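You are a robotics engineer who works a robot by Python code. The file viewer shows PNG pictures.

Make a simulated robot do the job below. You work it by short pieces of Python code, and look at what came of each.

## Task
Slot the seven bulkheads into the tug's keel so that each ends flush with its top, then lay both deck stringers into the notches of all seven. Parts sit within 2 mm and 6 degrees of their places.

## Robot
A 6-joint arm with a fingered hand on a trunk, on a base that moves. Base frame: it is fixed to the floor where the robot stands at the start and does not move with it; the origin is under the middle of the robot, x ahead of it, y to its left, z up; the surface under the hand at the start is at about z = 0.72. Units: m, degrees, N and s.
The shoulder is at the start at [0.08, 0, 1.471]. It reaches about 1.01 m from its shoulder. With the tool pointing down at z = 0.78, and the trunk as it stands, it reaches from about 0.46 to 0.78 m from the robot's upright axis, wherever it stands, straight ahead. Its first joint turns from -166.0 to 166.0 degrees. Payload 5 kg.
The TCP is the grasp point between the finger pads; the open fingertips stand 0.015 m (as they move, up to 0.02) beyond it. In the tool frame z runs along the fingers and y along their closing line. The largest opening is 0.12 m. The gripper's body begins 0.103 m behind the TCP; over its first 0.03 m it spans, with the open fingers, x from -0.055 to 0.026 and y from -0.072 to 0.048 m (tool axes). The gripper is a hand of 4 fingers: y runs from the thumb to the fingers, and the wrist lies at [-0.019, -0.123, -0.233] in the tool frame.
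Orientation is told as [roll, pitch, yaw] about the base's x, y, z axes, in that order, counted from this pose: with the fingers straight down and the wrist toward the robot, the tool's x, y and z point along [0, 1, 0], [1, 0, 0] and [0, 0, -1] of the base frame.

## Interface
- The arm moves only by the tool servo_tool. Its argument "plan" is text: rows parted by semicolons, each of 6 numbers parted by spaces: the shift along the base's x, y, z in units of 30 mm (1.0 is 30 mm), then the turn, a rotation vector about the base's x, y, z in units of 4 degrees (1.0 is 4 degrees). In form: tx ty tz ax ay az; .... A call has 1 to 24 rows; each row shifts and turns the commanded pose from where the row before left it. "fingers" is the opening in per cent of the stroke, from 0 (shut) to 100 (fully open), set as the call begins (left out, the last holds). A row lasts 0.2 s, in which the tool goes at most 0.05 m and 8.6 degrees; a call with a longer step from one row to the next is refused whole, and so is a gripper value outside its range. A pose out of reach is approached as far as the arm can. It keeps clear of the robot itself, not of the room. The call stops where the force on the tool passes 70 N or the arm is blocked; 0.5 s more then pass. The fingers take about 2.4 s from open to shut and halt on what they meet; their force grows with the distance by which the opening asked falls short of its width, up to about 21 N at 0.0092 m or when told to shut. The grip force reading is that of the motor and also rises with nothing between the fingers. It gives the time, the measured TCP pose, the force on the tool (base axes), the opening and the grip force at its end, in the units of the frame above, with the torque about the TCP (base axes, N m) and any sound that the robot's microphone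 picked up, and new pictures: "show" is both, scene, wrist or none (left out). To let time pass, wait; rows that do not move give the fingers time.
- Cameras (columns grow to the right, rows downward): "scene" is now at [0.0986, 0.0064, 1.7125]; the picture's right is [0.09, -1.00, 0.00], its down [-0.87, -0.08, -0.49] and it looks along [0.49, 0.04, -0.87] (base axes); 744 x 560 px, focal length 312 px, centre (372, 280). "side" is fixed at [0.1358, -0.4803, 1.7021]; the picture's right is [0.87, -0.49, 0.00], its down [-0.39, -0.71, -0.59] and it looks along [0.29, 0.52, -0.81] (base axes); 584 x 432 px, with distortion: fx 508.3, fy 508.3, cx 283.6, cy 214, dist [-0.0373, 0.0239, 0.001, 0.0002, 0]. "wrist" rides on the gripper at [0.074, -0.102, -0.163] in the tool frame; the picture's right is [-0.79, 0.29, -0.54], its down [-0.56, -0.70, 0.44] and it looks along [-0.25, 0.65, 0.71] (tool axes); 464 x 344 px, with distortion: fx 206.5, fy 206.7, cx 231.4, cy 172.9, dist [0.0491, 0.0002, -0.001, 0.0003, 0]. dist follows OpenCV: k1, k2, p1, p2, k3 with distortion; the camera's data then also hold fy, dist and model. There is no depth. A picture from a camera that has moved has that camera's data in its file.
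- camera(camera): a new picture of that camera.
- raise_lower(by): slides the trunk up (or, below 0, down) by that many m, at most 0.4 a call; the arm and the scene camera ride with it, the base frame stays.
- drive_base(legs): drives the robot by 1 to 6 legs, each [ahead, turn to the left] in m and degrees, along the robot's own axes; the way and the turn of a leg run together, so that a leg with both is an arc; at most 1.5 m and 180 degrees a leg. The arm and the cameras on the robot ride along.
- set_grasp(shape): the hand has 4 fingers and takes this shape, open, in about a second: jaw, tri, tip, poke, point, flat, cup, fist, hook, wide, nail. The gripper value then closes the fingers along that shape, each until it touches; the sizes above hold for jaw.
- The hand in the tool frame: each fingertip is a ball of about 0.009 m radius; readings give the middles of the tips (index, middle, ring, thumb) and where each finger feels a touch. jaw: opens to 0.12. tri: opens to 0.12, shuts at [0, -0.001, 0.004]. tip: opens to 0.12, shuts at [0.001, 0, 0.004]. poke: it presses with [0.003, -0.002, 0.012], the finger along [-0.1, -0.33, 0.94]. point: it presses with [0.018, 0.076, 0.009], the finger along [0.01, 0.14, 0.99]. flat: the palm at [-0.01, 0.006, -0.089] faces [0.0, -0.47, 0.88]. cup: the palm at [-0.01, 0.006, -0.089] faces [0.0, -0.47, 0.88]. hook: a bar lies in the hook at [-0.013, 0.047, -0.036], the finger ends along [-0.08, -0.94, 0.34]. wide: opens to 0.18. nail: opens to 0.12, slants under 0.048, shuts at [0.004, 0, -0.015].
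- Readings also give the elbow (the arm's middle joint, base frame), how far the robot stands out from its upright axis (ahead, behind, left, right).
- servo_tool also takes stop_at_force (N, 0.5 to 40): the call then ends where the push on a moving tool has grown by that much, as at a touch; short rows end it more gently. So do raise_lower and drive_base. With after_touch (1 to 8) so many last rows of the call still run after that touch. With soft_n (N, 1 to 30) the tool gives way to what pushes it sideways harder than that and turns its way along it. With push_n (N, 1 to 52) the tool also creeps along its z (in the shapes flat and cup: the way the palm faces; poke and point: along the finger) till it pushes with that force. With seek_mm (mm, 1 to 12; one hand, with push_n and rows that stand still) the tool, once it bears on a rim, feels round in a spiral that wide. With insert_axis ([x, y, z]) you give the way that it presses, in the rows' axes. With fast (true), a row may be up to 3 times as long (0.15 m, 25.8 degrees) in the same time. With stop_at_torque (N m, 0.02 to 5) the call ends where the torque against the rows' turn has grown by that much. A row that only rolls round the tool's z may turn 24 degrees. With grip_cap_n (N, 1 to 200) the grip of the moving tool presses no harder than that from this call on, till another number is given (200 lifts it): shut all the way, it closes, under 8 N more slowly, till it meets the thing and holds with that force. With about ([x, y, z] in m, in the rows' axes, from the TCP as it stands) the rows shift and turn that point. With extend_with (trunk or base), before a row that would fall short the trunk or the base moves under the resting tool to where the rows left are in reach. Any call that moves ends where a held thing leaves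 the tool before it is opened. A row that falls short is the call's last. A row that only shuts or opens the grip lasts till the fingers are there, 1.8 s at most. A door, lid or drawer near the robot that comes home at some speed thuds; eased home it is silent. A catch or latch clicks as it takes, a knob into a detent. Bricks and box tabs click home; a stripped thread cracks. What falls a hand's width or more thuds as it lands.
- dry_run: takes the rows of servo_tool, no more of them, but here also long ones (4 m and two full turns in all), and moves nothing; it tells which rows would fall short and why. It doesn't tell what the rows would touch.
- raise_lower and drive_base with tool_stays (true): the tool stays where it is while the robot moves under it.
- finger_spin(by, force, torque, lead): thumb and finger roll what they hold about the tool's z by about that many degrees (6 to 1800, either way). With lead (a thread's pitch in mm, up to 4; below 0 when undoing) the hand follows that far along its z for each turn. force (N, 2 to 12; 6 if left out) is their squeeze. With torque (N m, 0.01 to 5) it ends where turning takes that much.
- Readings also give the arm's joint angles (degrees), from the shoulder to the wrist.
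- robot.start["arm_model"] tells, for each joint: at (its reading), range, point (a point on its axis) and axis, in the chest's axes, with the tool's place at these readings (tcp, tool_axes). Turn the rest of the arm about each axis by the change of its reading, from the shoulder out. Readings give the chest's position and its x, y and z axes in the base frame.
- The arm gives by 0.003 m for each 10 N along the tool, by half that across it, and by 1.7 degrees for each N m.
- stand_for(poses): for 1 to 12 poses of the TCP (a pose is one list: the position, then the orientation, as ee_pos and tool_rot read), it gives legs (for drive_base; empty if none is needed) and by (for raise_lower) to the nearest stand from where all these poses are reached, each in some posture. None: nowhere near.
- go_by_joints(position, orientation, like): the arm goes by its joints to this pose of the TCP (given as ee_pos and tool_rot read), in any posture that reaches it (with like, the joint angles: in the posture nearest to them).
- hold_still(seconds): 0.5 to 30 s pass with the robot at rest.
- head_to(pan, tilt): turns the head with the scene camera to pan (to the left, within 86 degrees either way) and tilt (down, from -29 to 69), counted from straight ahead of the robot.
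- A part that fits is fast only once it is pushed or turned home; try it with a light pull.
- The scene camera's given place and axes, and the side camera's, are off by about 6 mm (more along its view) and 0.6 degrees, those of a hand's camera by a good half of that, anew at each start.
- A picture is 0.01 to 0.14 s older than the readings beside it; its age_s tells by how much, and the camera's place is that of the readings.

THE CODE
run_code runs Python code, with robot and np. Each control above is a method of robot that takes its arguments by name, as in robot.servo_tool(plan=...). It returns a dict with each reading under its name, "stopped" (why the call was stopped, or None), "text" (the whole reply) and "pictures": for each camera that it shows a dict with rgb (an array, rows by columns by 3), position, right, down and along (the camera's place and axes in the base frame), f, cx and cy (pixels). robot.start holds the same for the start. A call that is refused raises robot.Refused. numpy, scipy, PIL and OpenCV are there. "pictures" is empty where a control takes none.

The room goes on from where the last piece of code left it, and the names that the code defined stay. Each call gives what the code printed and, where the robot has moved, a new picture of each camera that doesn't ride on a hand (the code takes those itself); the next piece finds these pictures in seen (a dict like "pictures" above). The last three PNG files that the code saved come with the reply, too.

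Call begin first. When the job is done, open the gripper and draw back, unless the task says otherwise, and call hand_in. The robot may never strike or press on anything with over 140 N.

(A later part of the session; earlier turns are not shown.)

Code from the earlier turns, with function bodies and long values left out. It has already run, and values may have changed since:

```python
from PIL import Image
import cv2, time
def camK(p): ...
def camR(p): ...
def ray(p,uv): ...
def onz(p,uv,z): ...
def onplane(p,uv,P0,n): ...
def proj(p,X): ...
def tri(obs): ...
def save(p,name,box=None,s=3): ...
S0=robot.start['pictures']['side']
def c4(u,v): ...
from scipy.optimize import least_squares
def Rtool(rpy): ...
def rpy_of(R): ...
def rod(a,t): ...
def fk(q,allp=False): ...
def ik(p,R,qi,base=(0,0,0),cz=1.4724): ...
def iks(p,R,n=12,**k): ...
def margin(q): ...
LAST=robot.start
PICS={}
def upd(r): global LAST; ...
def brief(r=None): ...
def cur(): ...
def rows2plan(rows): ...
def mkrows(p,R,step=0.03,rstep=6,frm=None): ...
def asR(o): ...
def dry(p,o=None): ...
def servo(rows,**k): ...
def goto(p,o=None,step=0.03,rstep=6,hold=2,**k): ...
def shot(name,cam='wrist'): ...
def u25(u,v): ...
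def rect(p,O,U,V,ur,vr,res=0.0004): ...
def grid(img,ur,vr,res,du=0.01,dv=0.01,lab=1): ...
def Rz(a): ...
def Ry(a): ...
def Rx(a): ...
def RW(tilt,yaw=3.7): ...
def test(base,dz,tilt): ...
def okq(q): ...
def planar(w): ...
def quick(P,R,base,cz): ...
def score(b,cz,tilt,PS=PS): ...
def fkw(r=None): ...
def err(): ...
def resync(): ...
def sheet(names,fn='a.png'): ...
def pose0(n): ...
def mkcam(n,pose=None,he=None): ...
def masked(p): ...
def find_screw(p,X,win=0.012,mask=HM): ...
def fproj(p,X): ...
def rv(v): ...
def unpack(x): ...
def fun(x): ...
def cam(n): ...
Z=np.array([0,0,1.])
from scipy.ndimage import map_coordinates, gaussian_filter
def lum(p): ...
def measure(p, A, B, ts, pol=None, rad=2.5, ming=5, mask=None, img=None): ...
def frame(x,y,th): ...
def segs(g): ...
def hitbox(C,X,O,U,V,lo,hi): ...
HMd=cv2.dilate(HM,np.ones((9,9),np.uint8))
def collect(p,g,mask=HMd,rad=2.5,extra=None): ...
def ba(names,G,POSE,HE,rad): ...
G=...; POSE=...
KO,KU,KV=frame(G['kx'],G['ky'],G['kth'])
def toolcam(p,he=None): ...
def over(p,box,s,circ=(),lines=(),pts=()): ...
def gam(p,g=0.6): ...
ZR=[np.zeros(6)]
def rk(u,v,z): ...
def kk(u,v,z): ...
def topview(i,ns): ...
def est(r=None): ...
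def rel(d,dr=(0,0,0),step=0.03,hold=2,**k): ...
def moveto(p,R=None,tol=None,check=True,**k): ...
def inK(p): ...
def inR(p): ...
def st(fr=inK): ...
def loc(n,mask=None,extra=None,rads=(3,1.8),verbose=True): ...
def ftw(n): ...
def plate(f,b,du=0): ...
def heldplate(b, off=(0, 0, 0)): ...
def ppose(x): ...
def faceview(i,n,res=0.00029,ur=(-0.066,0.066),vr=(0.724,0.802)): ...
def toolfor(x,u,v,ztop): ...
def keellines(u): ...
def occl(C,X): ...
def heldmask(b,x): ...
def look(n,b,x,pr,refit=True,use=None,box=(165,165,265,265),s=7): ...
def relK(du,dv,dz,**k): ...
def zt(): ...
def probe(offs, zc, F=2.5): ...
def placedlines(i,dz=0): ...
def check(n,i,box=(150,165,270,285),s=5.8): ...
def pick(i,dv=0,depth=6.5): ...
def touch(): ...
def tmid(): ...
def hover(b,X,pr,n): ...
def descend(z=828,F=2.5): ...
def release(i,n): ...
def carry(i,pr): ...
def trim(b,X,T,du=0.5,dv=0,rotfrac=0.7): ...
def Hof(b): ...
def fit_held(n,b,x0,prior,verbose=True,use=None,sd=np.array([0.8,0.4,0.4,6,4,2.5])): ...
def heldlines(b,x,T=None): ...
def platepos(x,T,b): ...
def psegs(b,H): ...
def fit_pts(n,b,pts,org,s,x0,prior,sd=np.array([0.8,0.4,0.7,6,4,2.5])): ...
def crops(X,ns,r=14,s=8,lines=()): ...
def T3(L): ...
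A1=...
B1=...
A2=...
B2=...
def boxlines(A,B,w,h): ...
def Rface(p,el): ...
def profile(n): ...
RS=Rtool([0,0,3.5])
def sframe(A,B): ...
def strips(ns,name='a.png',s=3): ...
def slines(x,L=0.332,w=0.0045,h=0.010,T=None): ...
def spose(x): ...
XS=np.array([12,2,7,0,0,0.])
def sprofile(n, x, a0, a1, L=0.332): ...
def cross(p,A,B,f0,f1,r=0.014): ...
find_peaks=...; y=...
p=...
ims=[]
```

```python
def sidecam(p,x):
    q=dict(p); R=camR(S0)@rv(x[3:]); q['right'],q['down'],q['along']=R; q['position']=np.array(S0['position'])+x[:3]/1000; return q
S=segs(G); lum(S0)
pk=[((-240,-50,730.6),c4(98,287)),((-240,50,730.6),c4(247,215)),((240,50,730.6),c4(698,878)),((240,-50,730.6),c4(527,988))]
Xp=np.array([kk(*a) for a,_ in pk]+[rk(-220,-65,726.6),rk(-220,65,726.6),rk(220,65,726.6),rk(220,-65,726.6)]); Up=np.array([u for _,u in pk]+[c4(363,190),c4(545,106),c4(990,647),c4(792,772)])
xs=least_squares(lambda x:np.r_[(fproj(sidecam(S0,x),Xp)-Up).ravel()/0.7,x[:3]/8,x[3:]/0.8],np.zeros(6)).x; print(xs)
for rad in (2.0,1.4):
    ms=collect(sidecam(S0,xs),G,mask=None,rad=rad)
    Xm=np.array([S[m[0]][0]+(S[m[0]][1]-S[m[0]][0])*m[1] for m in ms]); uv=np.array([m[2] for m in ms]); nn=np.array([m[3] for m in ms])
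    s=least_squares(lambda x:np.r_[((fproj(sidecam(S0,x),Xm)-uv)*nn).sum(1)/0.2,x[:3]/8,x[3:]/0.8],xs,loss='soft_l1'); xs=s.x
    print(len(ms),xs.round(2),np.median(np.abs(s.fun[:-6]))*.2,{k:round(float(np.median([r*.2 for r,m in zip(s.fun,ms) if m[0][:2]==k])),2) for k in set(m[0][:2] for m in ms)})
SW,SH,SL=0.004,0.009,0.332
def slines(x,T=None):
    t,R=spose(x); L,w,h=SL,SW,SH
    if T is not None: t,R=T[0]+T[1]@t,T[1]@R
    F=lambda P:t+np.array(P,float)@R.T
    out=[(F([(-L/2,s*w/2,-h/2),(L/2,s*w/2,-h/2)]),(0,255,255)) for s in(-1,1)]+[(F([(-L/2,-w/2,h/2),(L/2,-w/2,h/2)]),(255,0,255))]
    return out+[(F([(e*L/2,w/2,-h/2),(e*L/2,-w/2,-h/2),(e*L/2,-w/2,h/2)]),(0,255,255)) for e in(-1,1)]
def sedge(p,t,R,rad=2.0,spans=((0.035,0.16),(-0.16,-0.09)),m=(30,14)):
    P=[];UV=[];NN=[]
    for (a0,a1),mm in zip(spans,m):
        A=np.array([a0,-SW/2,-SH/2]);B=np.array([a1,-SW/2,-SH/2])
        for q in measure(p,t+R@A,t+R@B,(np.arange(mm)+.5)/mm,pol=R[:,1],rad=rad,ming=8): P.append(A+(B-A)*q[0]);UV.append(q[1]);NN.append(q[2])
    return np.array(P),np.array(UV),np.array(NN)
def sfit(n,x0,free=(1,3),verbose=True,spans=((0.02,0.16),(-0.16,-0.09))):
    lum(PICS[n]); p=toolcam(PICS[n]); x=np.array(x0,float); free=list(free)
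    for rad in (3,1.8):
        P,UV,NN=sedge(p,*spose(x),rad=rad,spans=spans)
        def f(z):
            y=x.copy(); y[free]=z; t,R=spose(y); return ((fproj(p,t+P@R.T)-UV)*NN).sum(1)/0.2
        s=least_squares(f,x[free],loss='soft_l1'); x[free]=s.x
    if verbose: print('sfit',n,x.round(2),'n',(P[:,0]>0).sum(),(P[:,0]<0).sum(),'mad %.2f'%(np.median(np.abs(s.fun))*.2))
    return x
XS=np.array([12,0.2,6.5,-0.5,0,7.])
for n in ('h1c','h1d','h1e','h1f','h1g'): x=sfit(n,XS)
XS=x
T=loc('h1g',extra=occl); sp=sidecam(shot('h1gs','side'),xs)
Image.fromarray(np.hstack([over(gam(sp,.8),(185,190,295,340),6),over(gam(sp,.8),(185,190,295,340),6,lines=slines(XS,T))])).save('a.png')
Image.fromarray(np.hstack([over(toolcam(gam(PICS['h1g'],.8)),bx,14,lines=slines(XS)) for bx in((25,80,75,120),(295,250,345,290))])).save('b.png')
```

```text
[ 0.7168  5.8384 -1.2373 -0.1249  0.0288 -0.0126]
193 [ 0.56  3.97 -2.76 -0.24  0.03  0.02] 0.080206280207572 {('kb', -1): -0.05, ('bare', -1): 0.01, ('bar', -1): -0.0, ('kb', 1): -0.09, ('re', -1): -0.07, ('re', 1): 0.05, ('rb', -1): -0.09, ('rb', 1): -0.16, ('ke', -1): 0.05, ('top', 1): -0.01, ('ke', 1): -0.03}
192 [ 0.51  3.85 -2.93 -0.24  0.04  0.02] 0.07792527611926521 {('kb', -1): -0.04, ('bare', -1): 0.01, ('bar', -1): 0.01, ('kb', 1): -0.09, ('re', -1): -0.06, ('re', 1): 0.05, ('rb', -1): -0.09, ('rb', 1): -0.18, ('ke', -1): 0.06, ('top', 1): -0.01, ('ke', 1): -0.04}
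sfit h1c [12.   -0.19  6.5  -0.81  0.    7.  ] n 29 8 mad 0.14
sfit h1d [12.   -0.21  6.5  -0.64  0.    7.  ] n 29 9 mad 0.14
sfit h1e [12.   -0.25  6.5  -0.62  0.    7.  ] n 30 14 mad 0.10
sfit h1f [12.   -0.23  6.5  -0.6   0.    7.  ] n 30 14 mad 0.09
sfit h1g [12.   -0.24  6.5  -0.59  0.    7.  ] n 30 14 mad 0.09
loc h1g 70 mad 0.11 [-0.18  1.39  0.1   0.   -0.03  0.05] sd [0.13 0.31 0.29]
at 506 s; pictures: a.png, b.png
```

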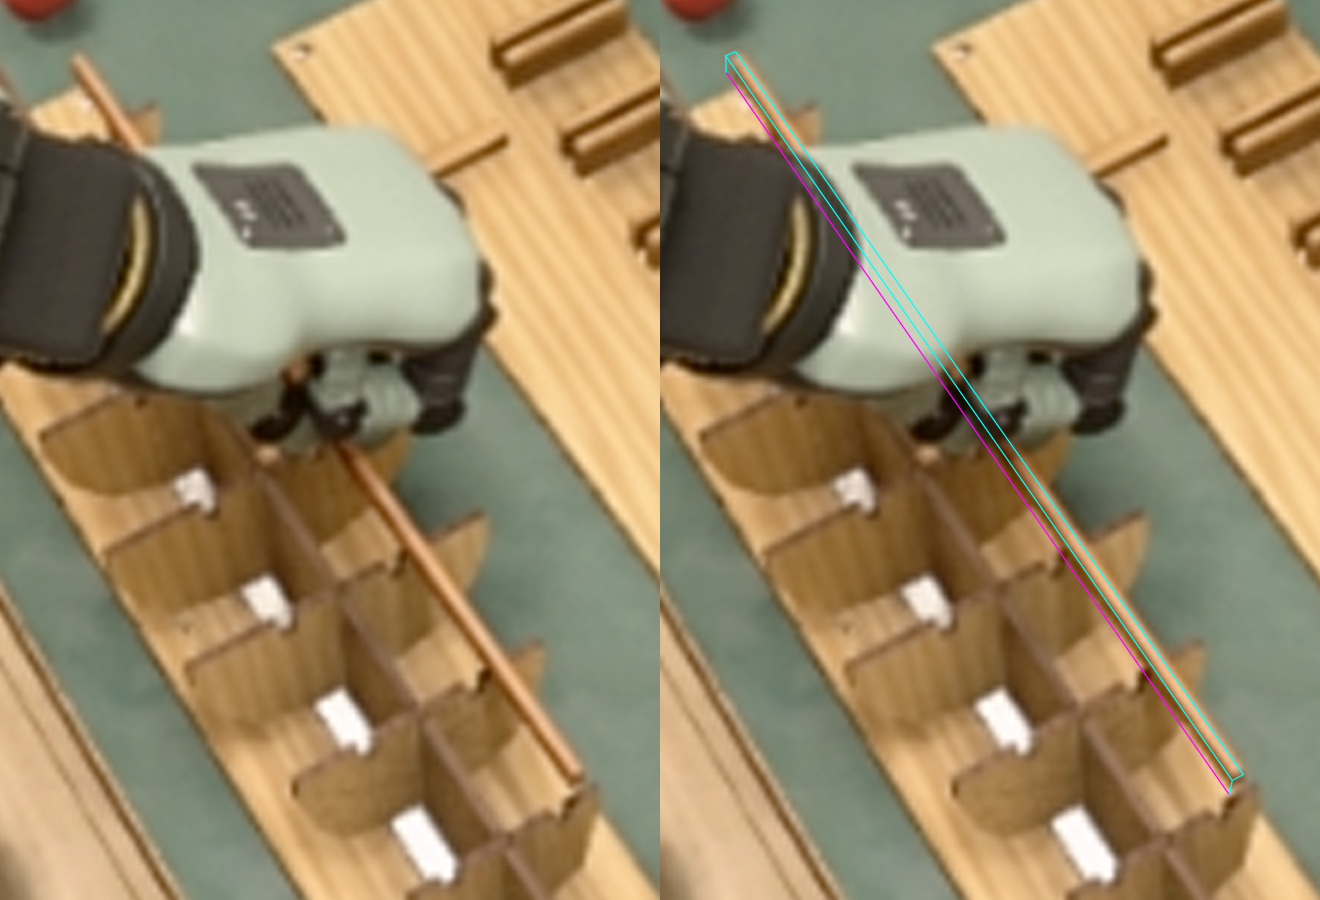

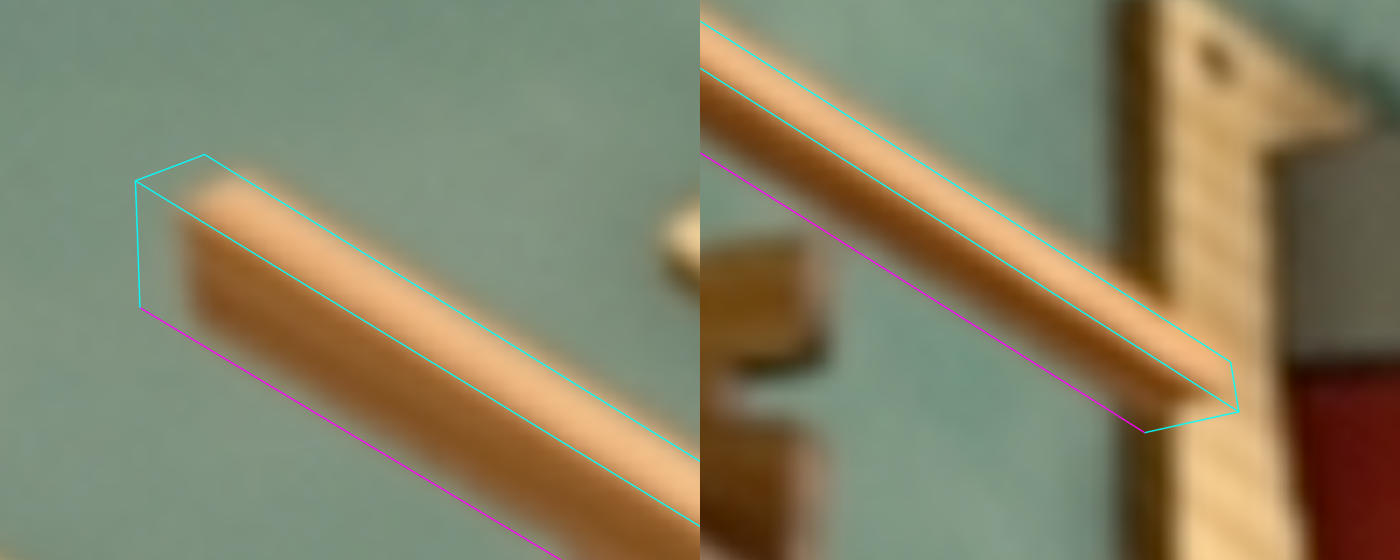

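```python
def stool(x,uc,v,zb,pitch=0,yaw=0,roll=0):
    # tool pose that puts the stringer's bottom centre line at (uc,v,zb); pitch>0 lowers the A (u<0) end
    t,R=spose(x); Rs=RS@Rz(yaw)@Ry(-pitch)@Rx(roll); Rw=Rs@R.T
    return kk(uc,v,zb)-Rs[:,2]*SH/2-Rw@t,Rw
def sworld(x,T,us=(-156,-104,-52,0,52,104,156)):
    t,R=spose(x); o=T[0]+T[1]@t; Rw=T[1]@R; bt=inK(o+Rw[:,2]*SH/2); d=np.array([Rw[:,0]@KU,Rw[:,0]@KV,Rw[2,0]])
    P=np.array([bt+d*(u-bt[0])/d[0] for u in us]); print('uc %.1f'%bt[0],'v',P[:,1].round(2),'z',(P[:,2]-810).round(1),'roll %.1f'%np.degrees(np.arcsin(-Rw[:,2]@KV))); return bt[0],P
def smask(x):
    t,R=spose(x); m=HMd.copy(); P=fproj(toolcam(PICS['r0']),t+np.outer(np.linspace(-.17,.17,20),R[:,0])).astype(np.int32); cv2.polylines(m,[P],False,1,26); return m
def notchlines(v):
    L=[]
    for u in range(-156,157,52):
        for s in(-1,1): L.append(([kk(u-2,v+s*8,810),kk(u-2,v+s*2.35,810),kk(u+2,v+s*2.35,810),kk(u+2,v+s*8,810)],(255,255,0)))
    return L
def slook(n,x,v,free=(1,3),pic=True):
    shot(n); x=sfit(n,x,free); T=loc(n,mask=smask(x),extra=occl); sworld(x,T)
    if pic:
        p=gam(cam(n),0.7); ln=slines(x,T)+notchlines(v)
        Image.fromarray(np.vstack([over(p,(25,80,225,235),7,lines=notchlines(v)),over(p,(250,225,350,290),7,lines=notchlines(v)).repeat(1,1)[:, :700].repeat(2,1)[:, :1400] if False else np.hstack([over(p,(250,225,350,290),7),over(p,(250,225,350,290),7,lines=ln)])])).save('a.png')
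    return x,T
XS=np.array([10.5,1.3,9.0,-0.6,0,7.]); XS=sfit('h1g',XS)
p_,R_=stool(XS,15.5,-29,810+18,roll=2); moveto(p_,R_,step=0.015); p_,R_=stool(XS,15.5,-29,810+7,roll=2); moveto(p_,R_,step=0.004,tol=0.0008); st()
XS,T=slook('j1a',XS,-20)
```

```text
sfit h1g [10.5   1.34  9.   -0.59  0.    7.  ] n 30 14 mad 0.10
uvz [ 25.6 -30.5 830.7] rot [-3.98 -3.89 89.6 ] F [-0.08, -0.4, -0.15] M [0.0, -0.04, 0.0] w 0.0046 gf 9.2 stop None
   > touch: [[0.0109, 0.0038, 0.0034], [-0.0118, 0.0043, 0.0047], -, [0.0005, 0.0001, 0.0035]]
sfit j1a [10.5   1.29  9.   -0.59  0.    7.  ] n 30 14 mad 0.07
loc j1a 66 mad 0.10 [ 0.03  0.65 -0.9   0.04 -0.02 -0.06] sd [0.14 0.38 0.22]
uc 14.5 v [-29.14 -28.97 -28.8  -28.63 -28.46 -28.29 -28.12] z [5.3 5.6 5.9 6.2 6.6 6.9 7.2] roll 2.0
at 509 s; pictures: scene, side, a.png
```

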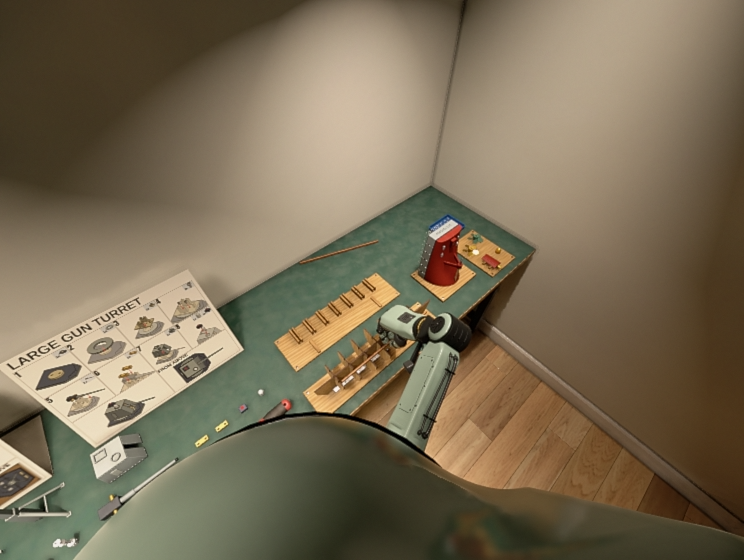

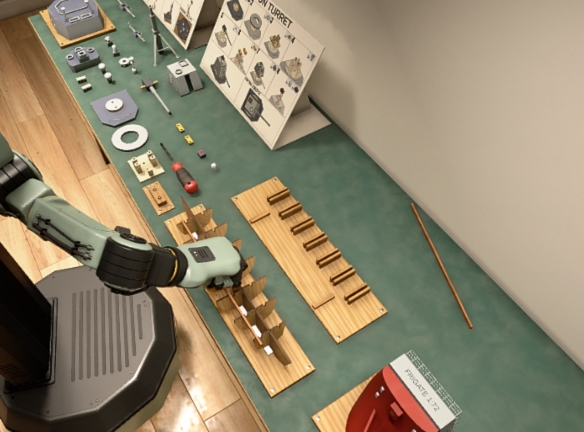

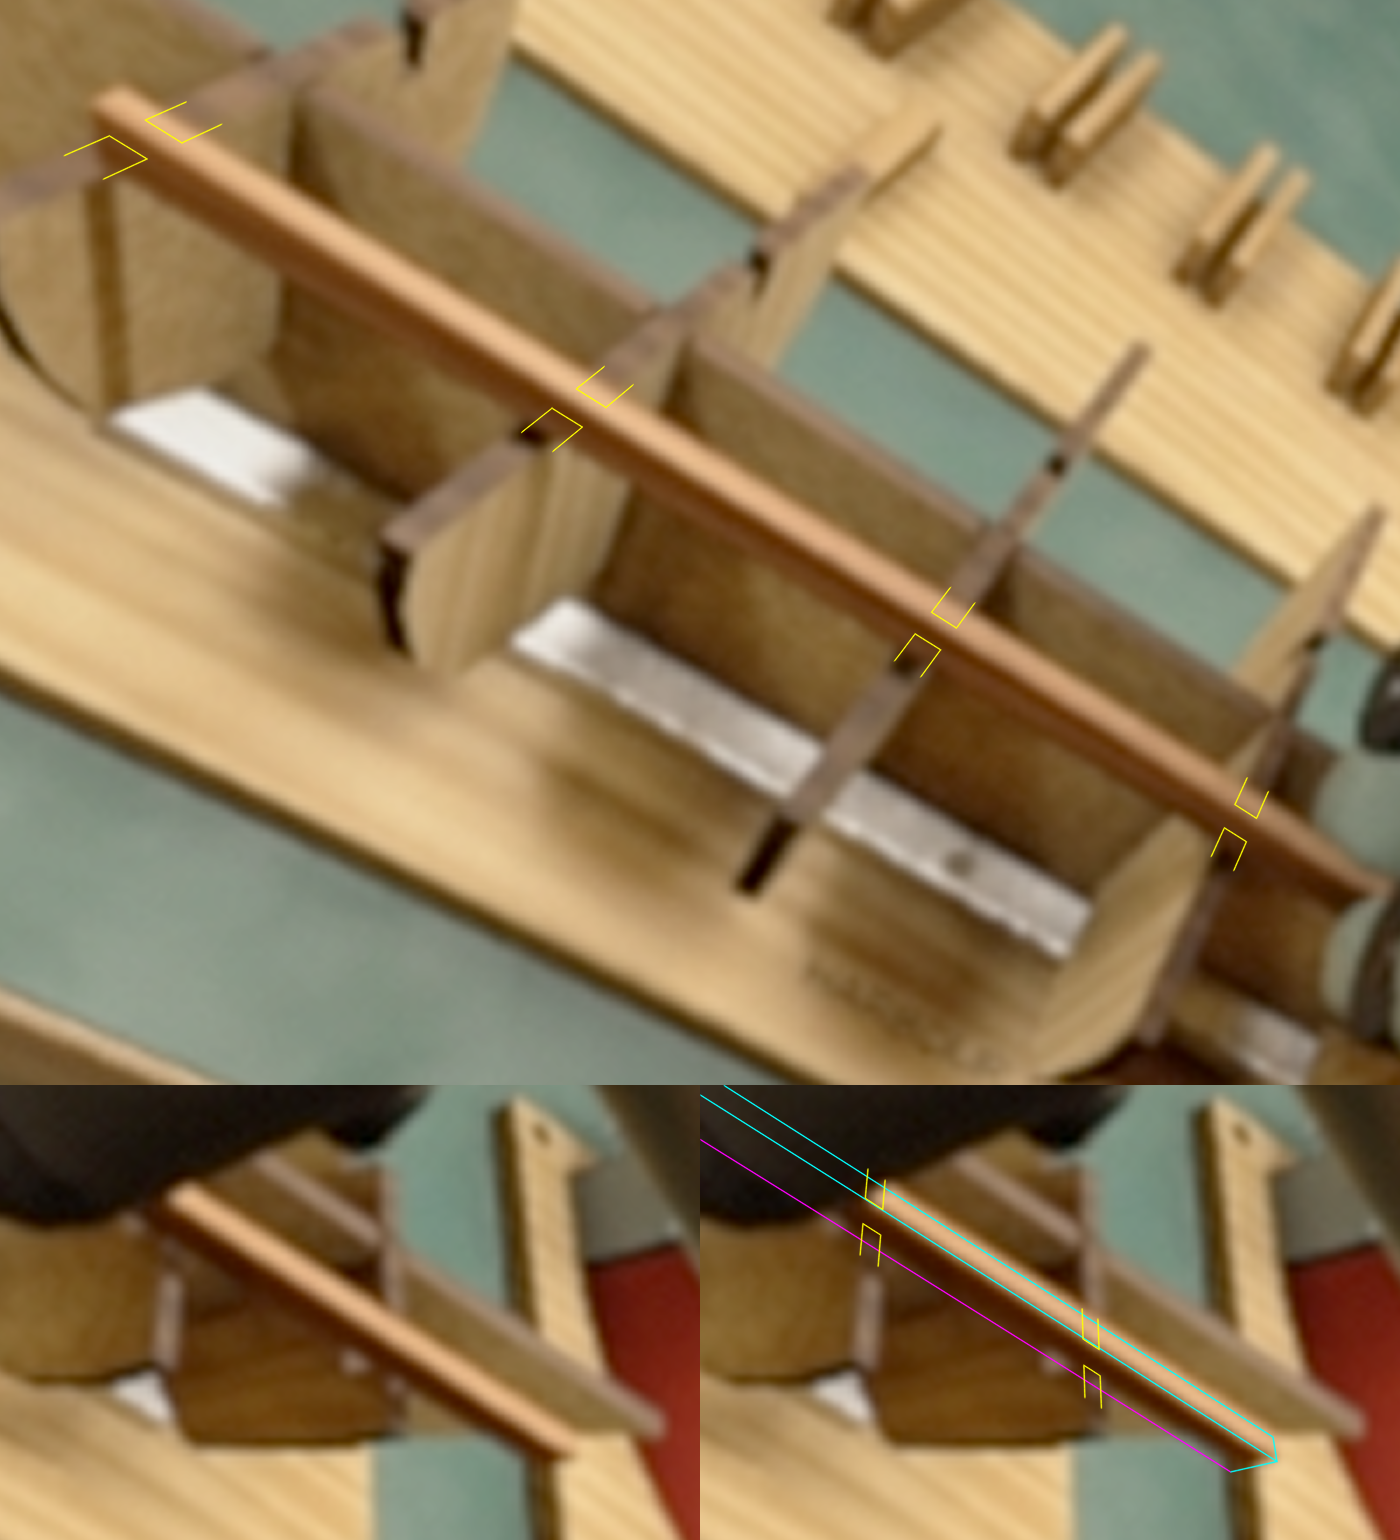

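```python
p_,R_=stool(XS,15.0,-29,810+5,roll=2); moveto(p_,R_)
REC=[]
for k in range(10):
    relK(0,0,-0.8,hold=5); n='j1b%d'%k; shot(n); x=sfit(n,XS,verbose=False); T=loc(n,mask=smask(x),extra=occl,verbose=False)
    print(k,'TCP',inK(T[0]).round(1),'F',LAST['mean force'],'y %.2f yaw %.2f'%(x[1],x[3]),end=' '); sworld(x,T,us=(-104,26,156)); REC.append((n,x,T))
    if LAST['mean force'][2]>1.2 or abs(x[3]-XS[3])>0.35: break
print(LAST['text'])
```

```text
0 TCP [ 25.2 -31.3 826.9] F [0.34, -0.19, -0.09] y 0.71 yaw -1.16 uc 14.7 v [-30.58 -30.04 -29.51] z [3.6 3.4 3.2] roll 2.4
clock: 510.7
ee_pos: [0.2589, 0.0044, 0.8272]
tool_rot: [0.2, -4.6, 2.6]
force: [-0.6, 0.0, -0.4]
mean force: [0.34, -0.19, -0.09]
moment: [-0.02, 0.05, 0.0]
grip_width: 0.0033
gripper_force: 9.0
shape: tri
fingertips: [[0.0114, 0.0118, 0.0058], [-0.011, 0.0114, 0.0041], [-0.0333, -0.0054, -0.0771], [0.0008, -0.0076, 0.003]]
touch: [[0.0104, 0.0036, 0.0042], [-0.0106, 0.0035, 0.0033], -, [0.0011, -0.0001, 0.0036]]
joint angles: [50.1, 3.8, 0.0, 102.3, 38.2, -88.7, -63.4]
elbow: [-0.0138, 0.2874, 0.9899]
joints allow a turn about the tool's z of: [150.0, -50.0]
trunk travel left (down, up): [-0.675, 0.165]
robot x, y, heading: [-0.1224, 0.3702, -15.8]
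stands out: [0.527, 0.296, 0.338, 0.371]
chest position: [-0.1202, 0.3683, 1.3957]
chest axes: [[0.9613, -0.2754, 0.0], [0.2754, 0.9613, 0.0001], [0.0, -0.0001, 1.0]]
head pan, tilt: [-22.0, 52.0]
at 511 s; pictures: scene, side
```

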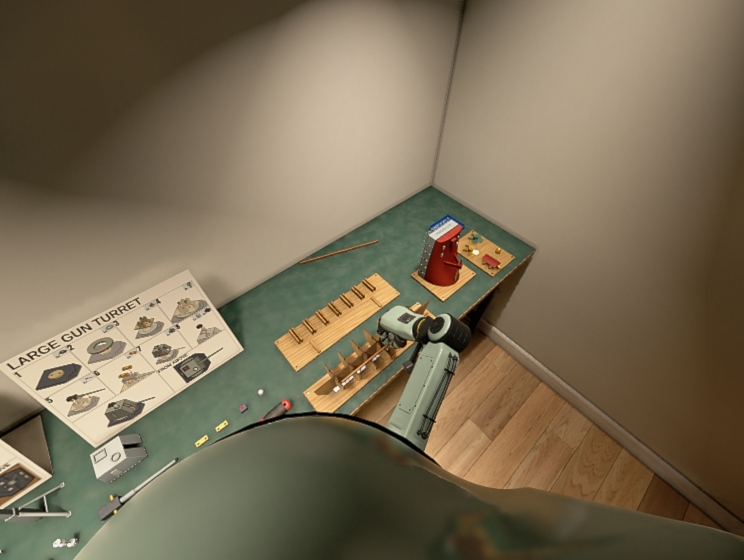

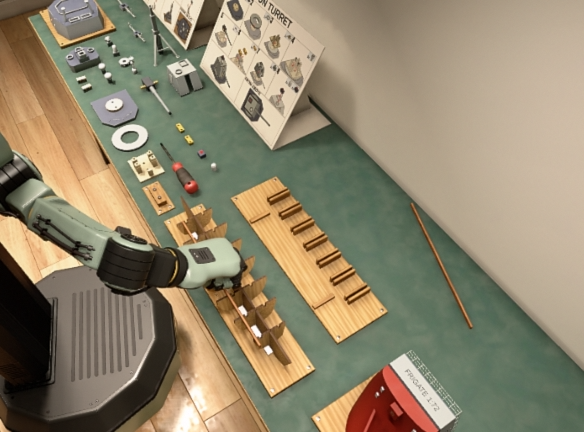

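```python
for k in range(1,9):
    relK(0,0,-0.8,hold=5); n='j1b%d'%k; shot(n); x=sfit(n,REC[-1][1],verbose=False); T=loc(n,mask=smask(x),extra=occl,verbose=False)
    print(k,'TCP',inK(T[0]).round(1),'F',LAST['mean force'],'w',LAST['grip_width'],'y %.2f yaw %.2f'%(x[1],x[3]),end=' '); sworld(x,T,us=(-104,26,156)); REC.append((n,x,T))
    if LAST['mean force'][2]>1.2 or abs(x[3]-XS[3])>1.5: break
print(touch())
ims=[cv2.resize(sprofile(n,XS,-0.18,0.18),(1400,200),interpolation=cv2.INTER_AREA).clip(0,255).astype(np.uint8) for n in ['j1a']+[r[0] for r in REC][-6:]]
Image.fromarray(np.vstack(ims)).save('b.png')
```

```text
1 TCP [ 25.3 -31.3 826.8] F [0.01, 0.11, 0.01] w 0.0033 y 0.75 yaw -1.20 uc 14.8 v [-30.62 -29.99 -29.35] z [3.6 3.4 3.2] roll 2.4
2 TCP [ 24.8 -31.3 825.7] F [-0.25, -0.12, -0.04] w 0.0033 y 0.76 yaw -0.94 uc 14.3 v [-29.96 -29.99 -30.03] z [2.3 2.2 2.2] roll 2.4
3 TCP [ 24.8 -31.3 825.7] F [0.2, -0.04, -0.12] w 0.0033 y 0.63 yaw -1.23 uc 14.3 v [-30.72 -30.1  -29.49] z [2.2 2.2 2.3] roll 2.4
4 TCP [ 25.1 -31.3 824.7] F [0.03, 0.03, 0.17] w 0.0033 y 0.59 yaw -1.05 uc 14.6 v [-30.44 -30.19 -29.94] z [1.4 1.3 1.1] roll 2.4
5 TCP [ 25.3 -31.2 823.6] F [0.02, -0.02, 0.04] w 0.0033 y 0.59 yaw -1.07 uc 14.8 v [-30.52 -30.11 -29.7 ] z [0.3 0.2 0.1] roll 2.4
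6 TCP [ 24.9 -31.5 823.2] F [-0.68, 0.23, 1.99] w 0.0033 y 0.70 yaw -0.96 uc 14.4 v [-30.29 -30.22 -30.16] z [-0.3 -0.2 -0.2] roll 2.4
[[ 11.    3.9   4.3]
 [-10.6   4.3   3. ]
 [  0.8  -1.4   2.9]]
at 519 s; pictures: scene, side, b.png
```

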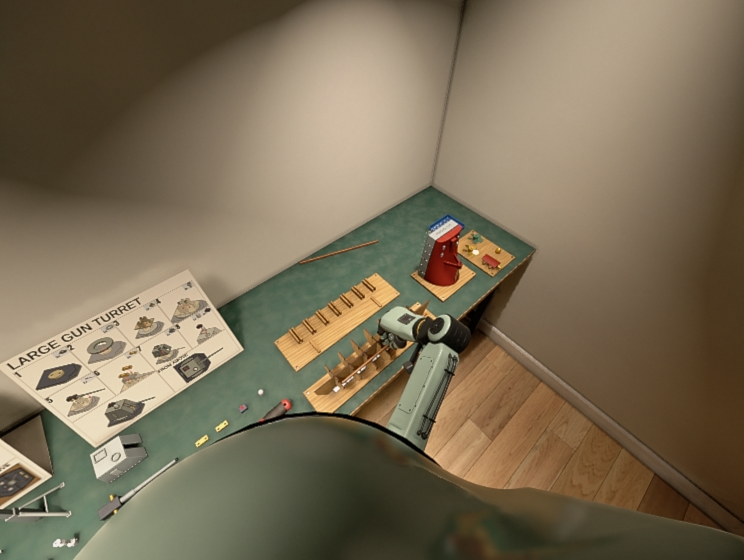

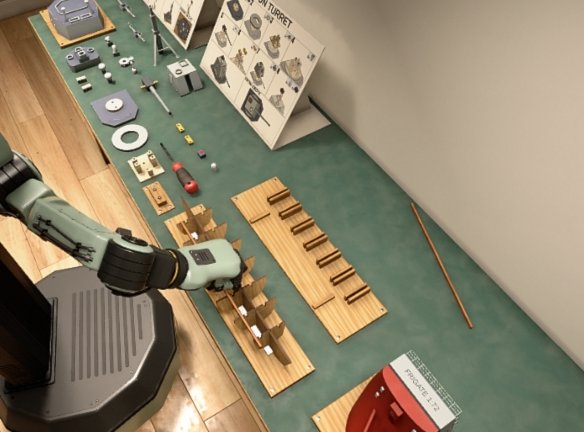

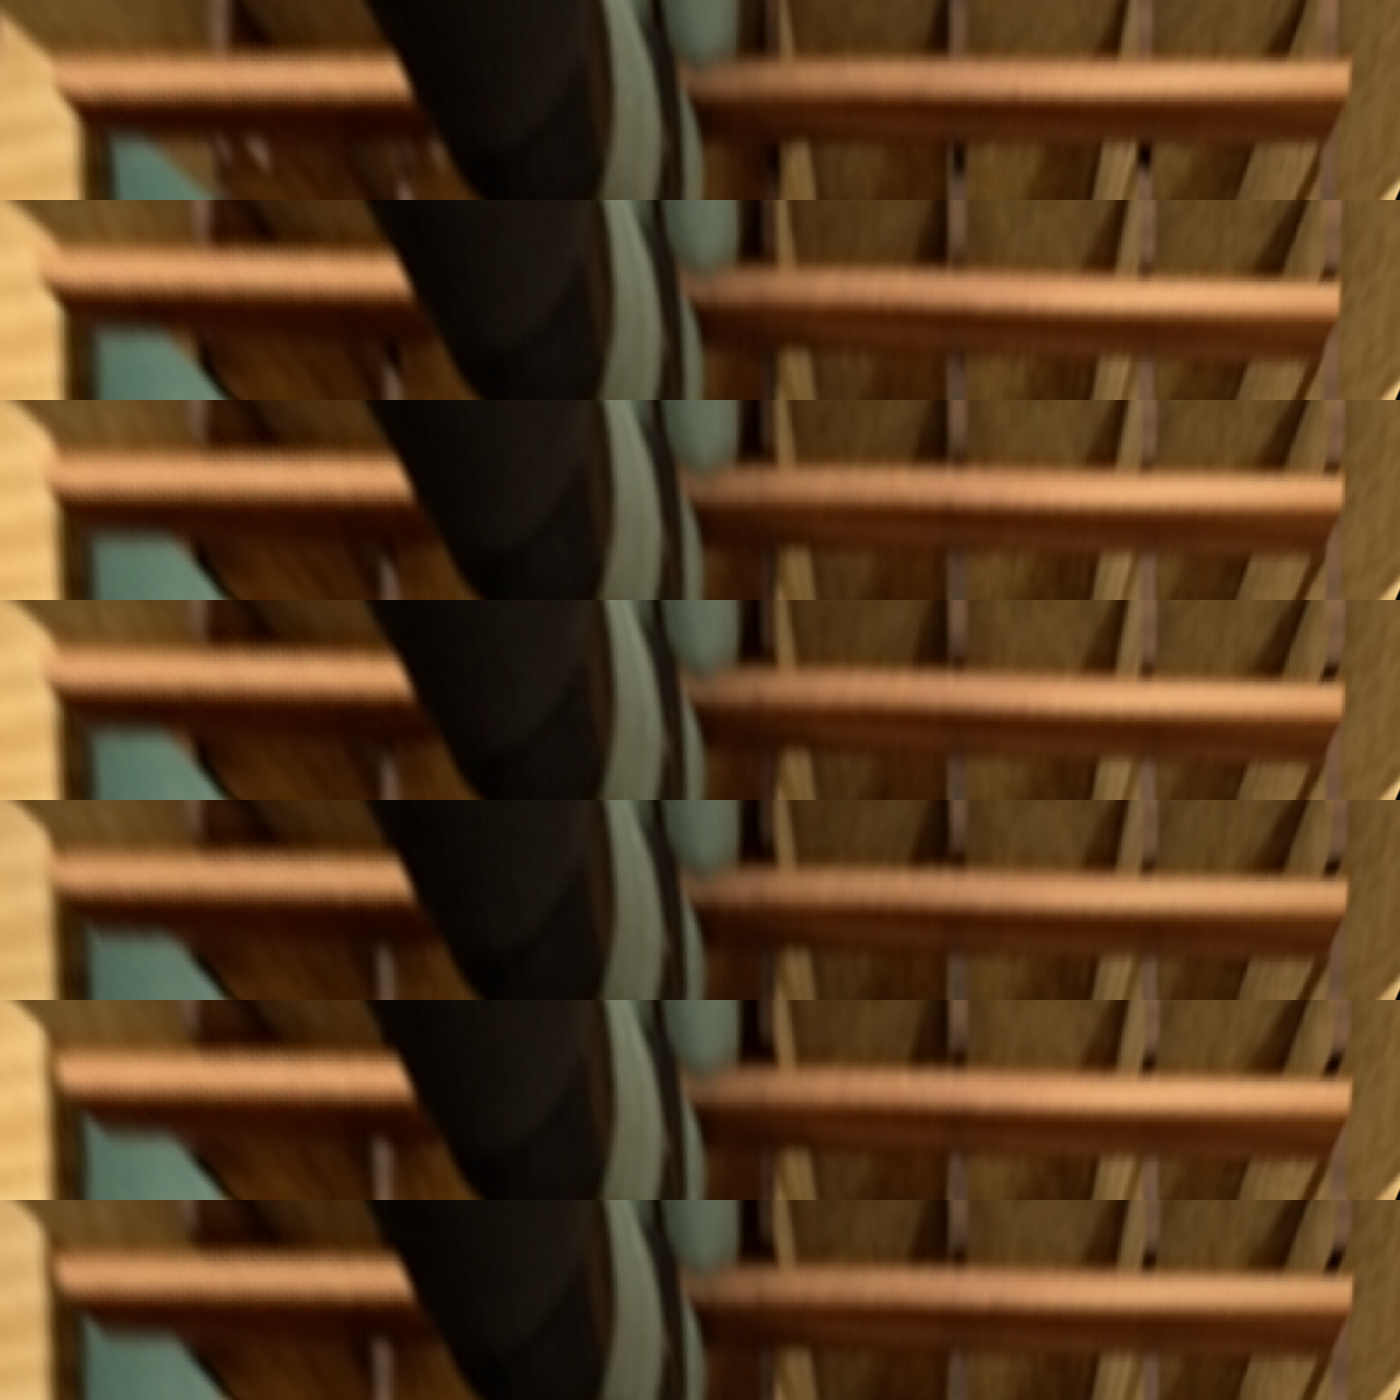

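```python
def sideres(n,x,T,spans=((0.125,0.16),(-0.16,-0.11),(-0.10,-0.05))):
    p=sidecam(PICS[n],xs); t,R=spose(x); o=T[0]+T[1]@t; Rw=T[1]@R; out=[]
    for a0,a1 in spans:
        im=rect(p,o-Rw[:,2]*SH/2,Rw[:,0],Rw[:,1],(a0,a1),(-0.008,0.008),0.0002).astype(float); pf=np.median(im,axis=1)[::-1]; sc=pf[:,0]*1.0-0.3*pf[:,1]; y=np.arange(len(sc))*0.2-8
        k=np.argmax(np.where(np.abs(y)<4,sc,0)); wv=np.clip(sc-(sc[k]-25),0,None)*(np.abs(y-y[k])<3.5); out.append(round(float((wv*y).sum()/wv.sum()),2))
    print('side res A,B,midB',out); return out
n,X6,T6=REC[-1]; shot('j1bs','side')
sideres('h1gs',sfit('h1g',XS,verbose=False),POSE['h1g']); sideres('j1bs',X6,T6)
sp=sidecam(PICS['j1bs'],xs)
Image.fromarray(np.hstack([over(gam(sp,.8),(170,210,280,360),6),over(gam(sp,.8),(170,210,280,360),6,lines=slines(X6,T6))])).save('b.png')
relK(0,0,3.5,hold=5); XS,T=slook('j1c',X6,-20); shot('j1cs','side'); sideres('j1cs',XS,T); st()
```

```text
side res A,B,midB [-0.07, -0.39, -0.26]
side res A,B,midB [-1.04, -1.11, -1.07]
sfit j1c [10.5   0.61  9.   -2.18  0.    7.  ] n 30 14 mad 0.10
loc j1c 64 mad 0.09 [ 0.04  0.08 -0.49 -0.   -0.    0.02] sd [0.14 0.27 0.22]
uc 15.0 v [-34.27 -33.12 -31.98 -30.83 -29.68 -28.53 -27.38] z [2.6 2.6 2.6 2.7 2.7 2.7 2.8] roll 2.4
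side res A,B,midB [-0.11, -1.42, -1.14]
uvz [ 25.6 -31.4 826.6] rot [-3.26 -3.86 89.  ] F [0.05, 0.07, 0.1] M [-0.01, -0.06, 0.01] w 0.0032 gf 8.8 stop None
   > touch: [[0.0113, 0.0031, 0.0038], [-0.0113, 0.0037, 0.0038], -, [0.0017, -0.0002, 0.0025]]
at 520 s; pictures: scene, side, b.png, a.png
```

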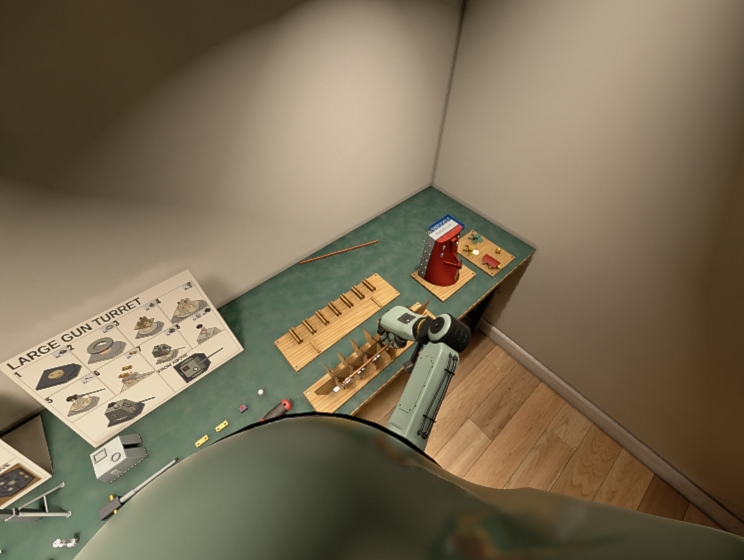

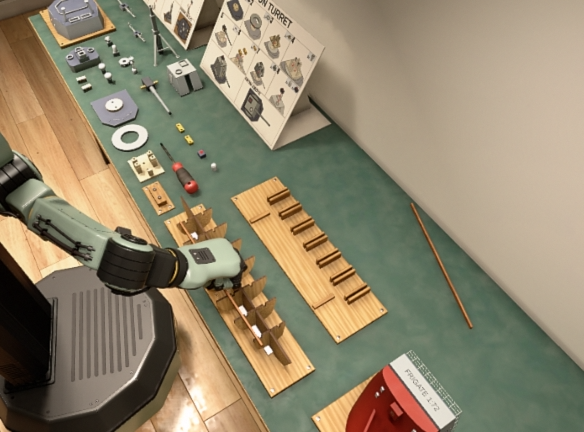

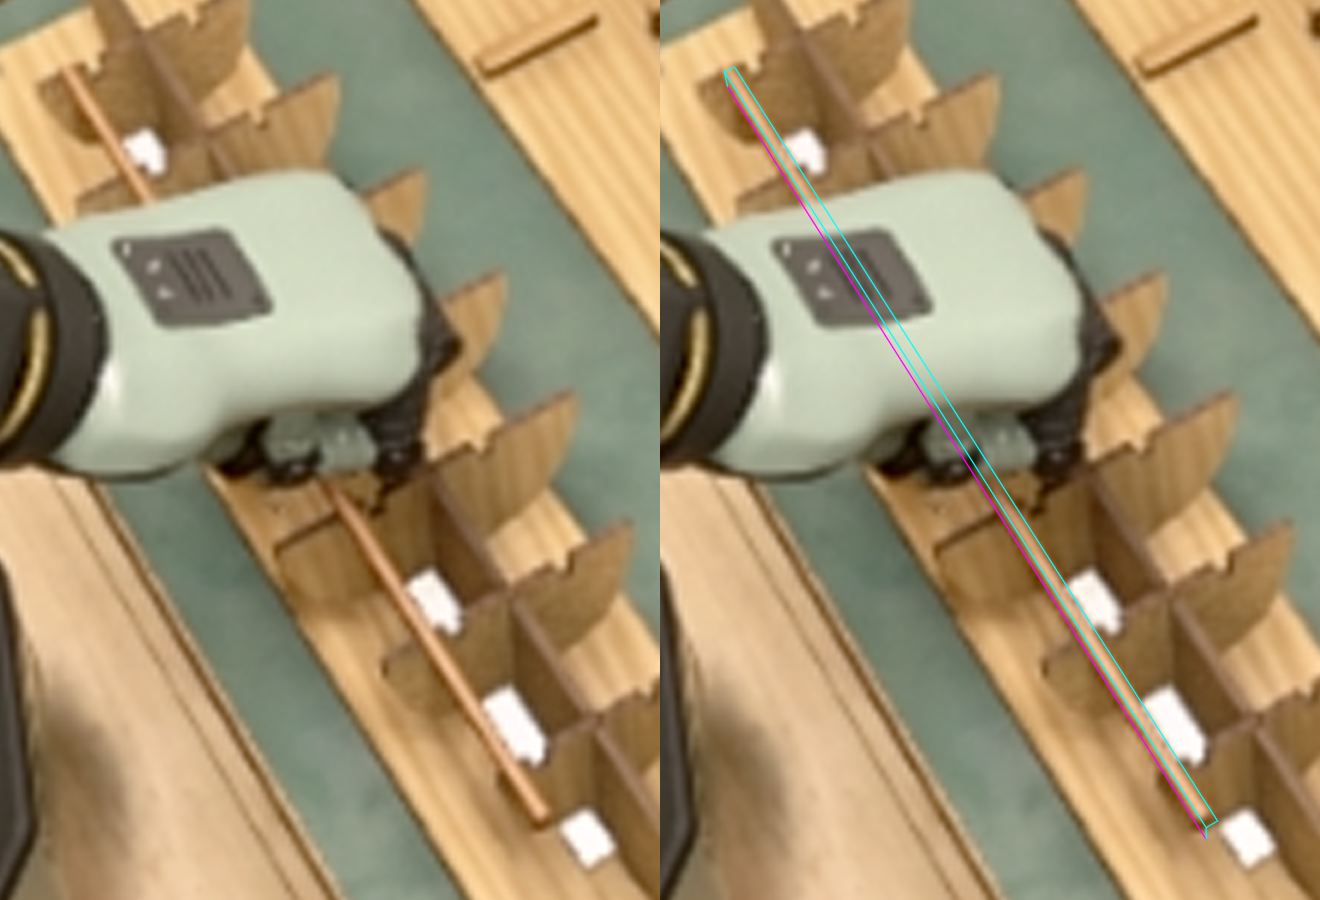

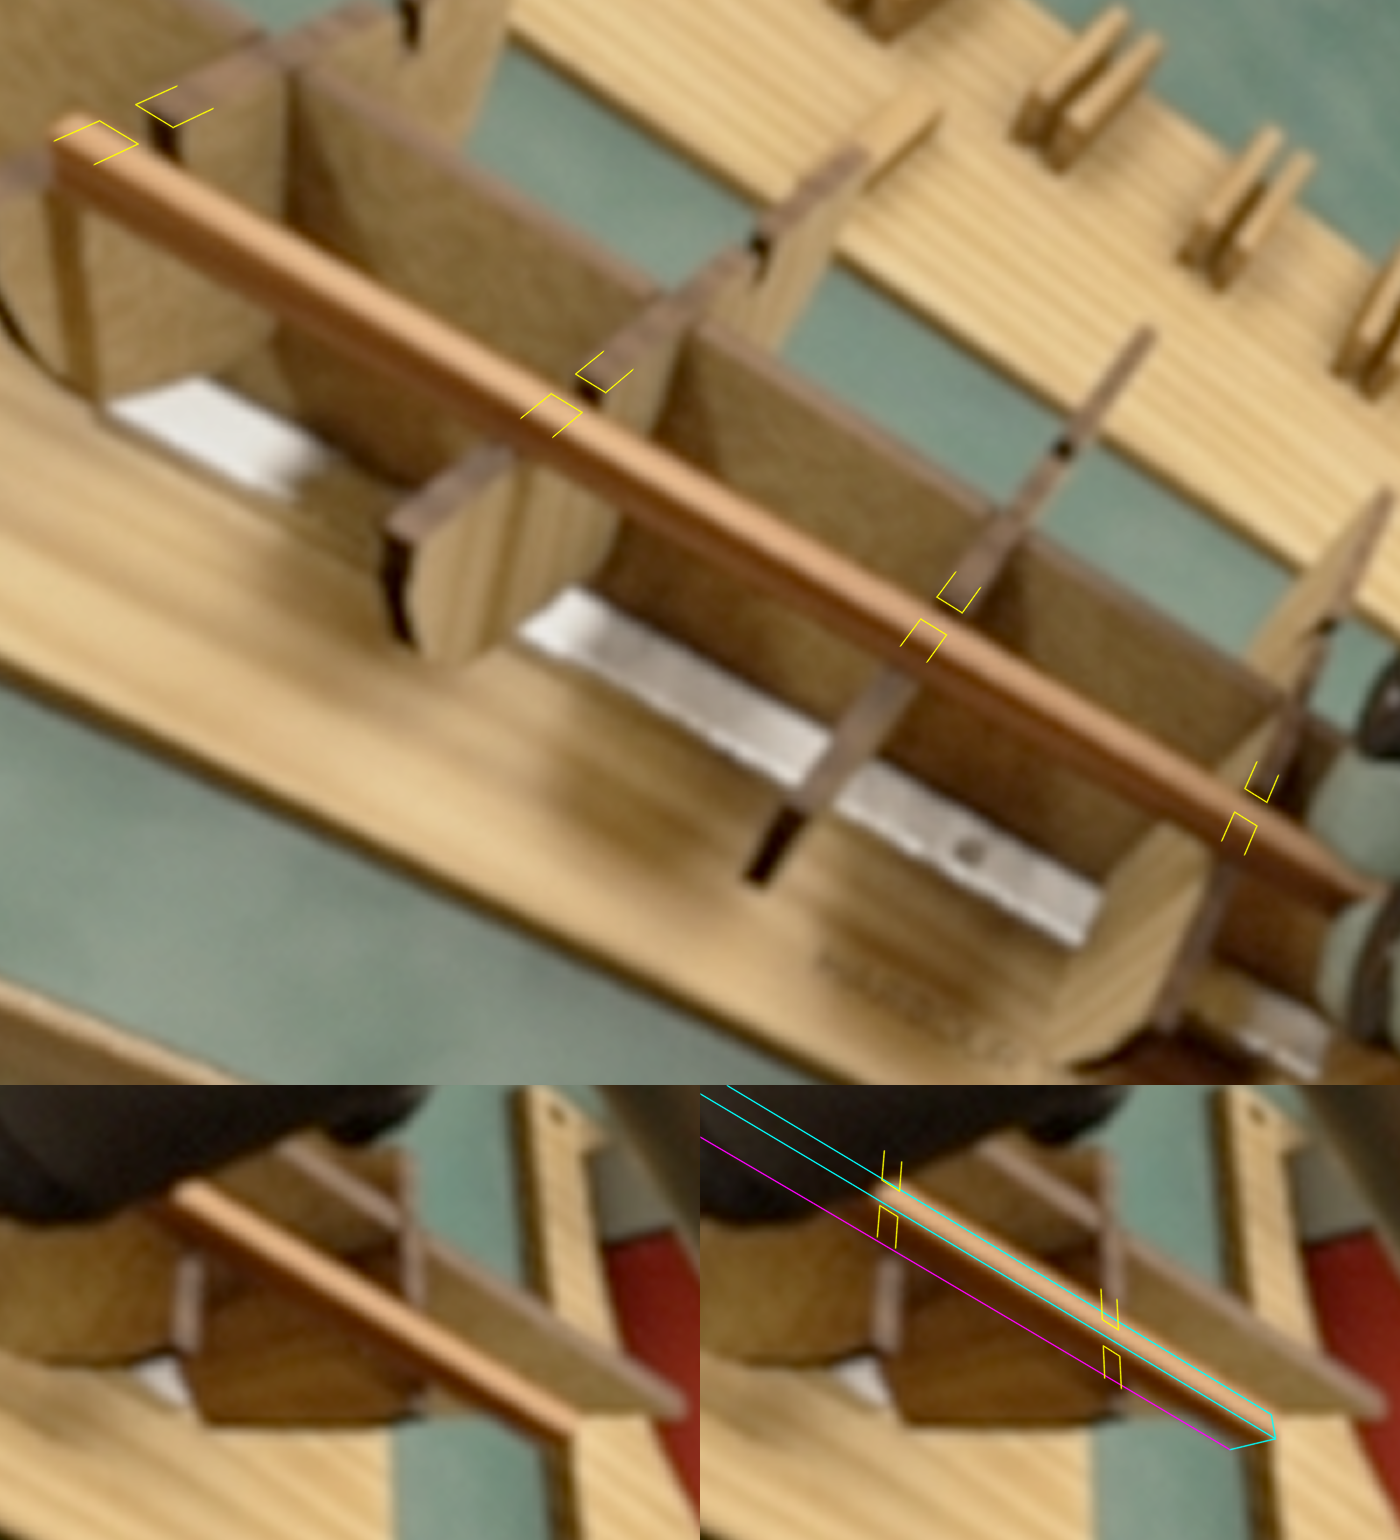

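```python
def stereo(nw,ns,x0,T,bias=-0.3,zprior=(8.3,0.7)):
    x=np.array(x0,float); x0=x.copy()
    for it in range(3):
        p=toolcam(PICS[nw]); P,UV,NN=sedge(p,*spose(x),rad=2.0,spans=((0.02,0.16),(-0.16,-0.09)))
        ps=sidecam(PICS[ns],xs); t,R=spose(x); o=T[0]+T[1]@t; Rw=T[1]@R; spans=((0.125,0.158),(-0.16,-0.11),(-0.10,-0.06)); obs=[]
        for a0,a1 in spans:
            im=rect(ps,o-Rw[:,2]*SH/2,Rw[:,0],Rw[:,1],(a0,a1),(-0.008,0.008),0.0002).astype(float); pf=np.median(im,axis=1)[::-1]; sc=pf[:,0]-0.3*pf[:,1]-0.3*pf[:,2]; y=np.arange(len(sc))*0.2-8
            k=np.argmax(np.where(np.abs(y)<3.5,sc,0)); wv=np.clip(sc-(sc[k]-22),0,None)*(np.abs(y-y[k])<3.2); d=(wv*y).sum()/wv.sum()-bias
            Xw=o-Rw[:,2]*SH/2+Rw[:,0]*(a0+a1)/2+Rw[:,1]*d/1000; nrm=np.cross(Xw-ps['position'],Rw[:,0]); obs.append(((a0+a1)/2,nrm/np.linalg.norm(nrm)))
        def f(z):
            y=x.copy(); y[1:5]=z; t,R=spose(y); o=T[0]+T[1]@t; Rw=T[1]@R
            return np.r_[((fproj(p,t+P@R.T)-UV)*NN).sum(1)/0.2,[(o-Rw[:,2]*SH/2+Rw[:,0]*a-ps['position'])@nr*1000/0.25 for a,nr in obs],(z[1]-zprior[0])/zprior[1]]
        s=least_squares(f,x[1:5],loss='soft_l1'); x[1:5]=s.x
    print('stereo',x.round(2),'side res',(s.fun[-4:-1]*.25).round(2)); return x
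def slook2(n,x,v,pic=True):
    shot(n); shot(n+'s','side'); x=sfit(n,x,verbose=False); T=loc(n,mask=smask(x),extra=occl,verbose=False); x=stereo(n,n+'s',x,T); print('TCP',inK(T[0]).round(1),end=' '); sworld(x,T)
    if pic: spic(n,x,T,v)
    return x,T
def spic(n,x,T,v,fn='a.png'):
    p=gam(cam(n),0.7); ln=slines(x,T)+notchlines(v)
    Image.fromarray(np.vstack([over(p,(25,80,225,235),7,lines=notchlines(v)),np.hstack([over(p,(250,230,350,285),7),over(p,(250,230,350,285),7,lines=ln)])])).save(fn)
XS[0]=11.5
stereo('j1b6','j1bs',X6,T6); stereo('h1g','h1gs',sfit('h1g',XS,verbose=False),POSE['h1g']); XS=stereo('j1c','j1cs',XS,T)
relK(0,0,9,step=0.004)
p_,R_=stool(XS,0,-20,810+11,pitch=2,roll=2); moveto(p_,R_,step=0.004,tol=0.0008); st()
XS,T=slook2('j1d',XS,-20)
```

```text
stereo [10.5  -0.14  7.66 -0.95 -0.02  7.  ] side res [0.05 0.06 0.01]
stereo [11.5   1.16  8.72 -0.55 -0.07  7.  ] side res [-0.02  0.06 -0.21]
stereo [11.5   0.02  8.04 -1.86 -0.52  7.  ] side res [0.02 0.01 0.03]
uvz [ 11.3 -20.8 833.5] rot [-4.99 -2.87 88.06] F [-0.43, -0.16, -0.67] M [0.0, -0.01, -0.02] w 0.0034 gf 9.1 stop None
   > touch: [[0.0111, 0.0027, 0.0033], [-0.0126, 0.0043, 0.0036], -, [0.001, -0.0004, 0.0035]]
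stereo [11.5   0.04  8.09 -1.52 -0.93  7.  ] side res [0.02 0.01 0.02]
TCP [ 11.  -20.6 833.8] uc -0.1 v [-18.64 -19.07 -19.5  -19.93 -20.35 -20.78 -21.21] z [ 3.5  5.9  8.3 10.7 13.1 15.5 17.9] roll 2.1
at 523 s; pictures: scene, side, a.png
```

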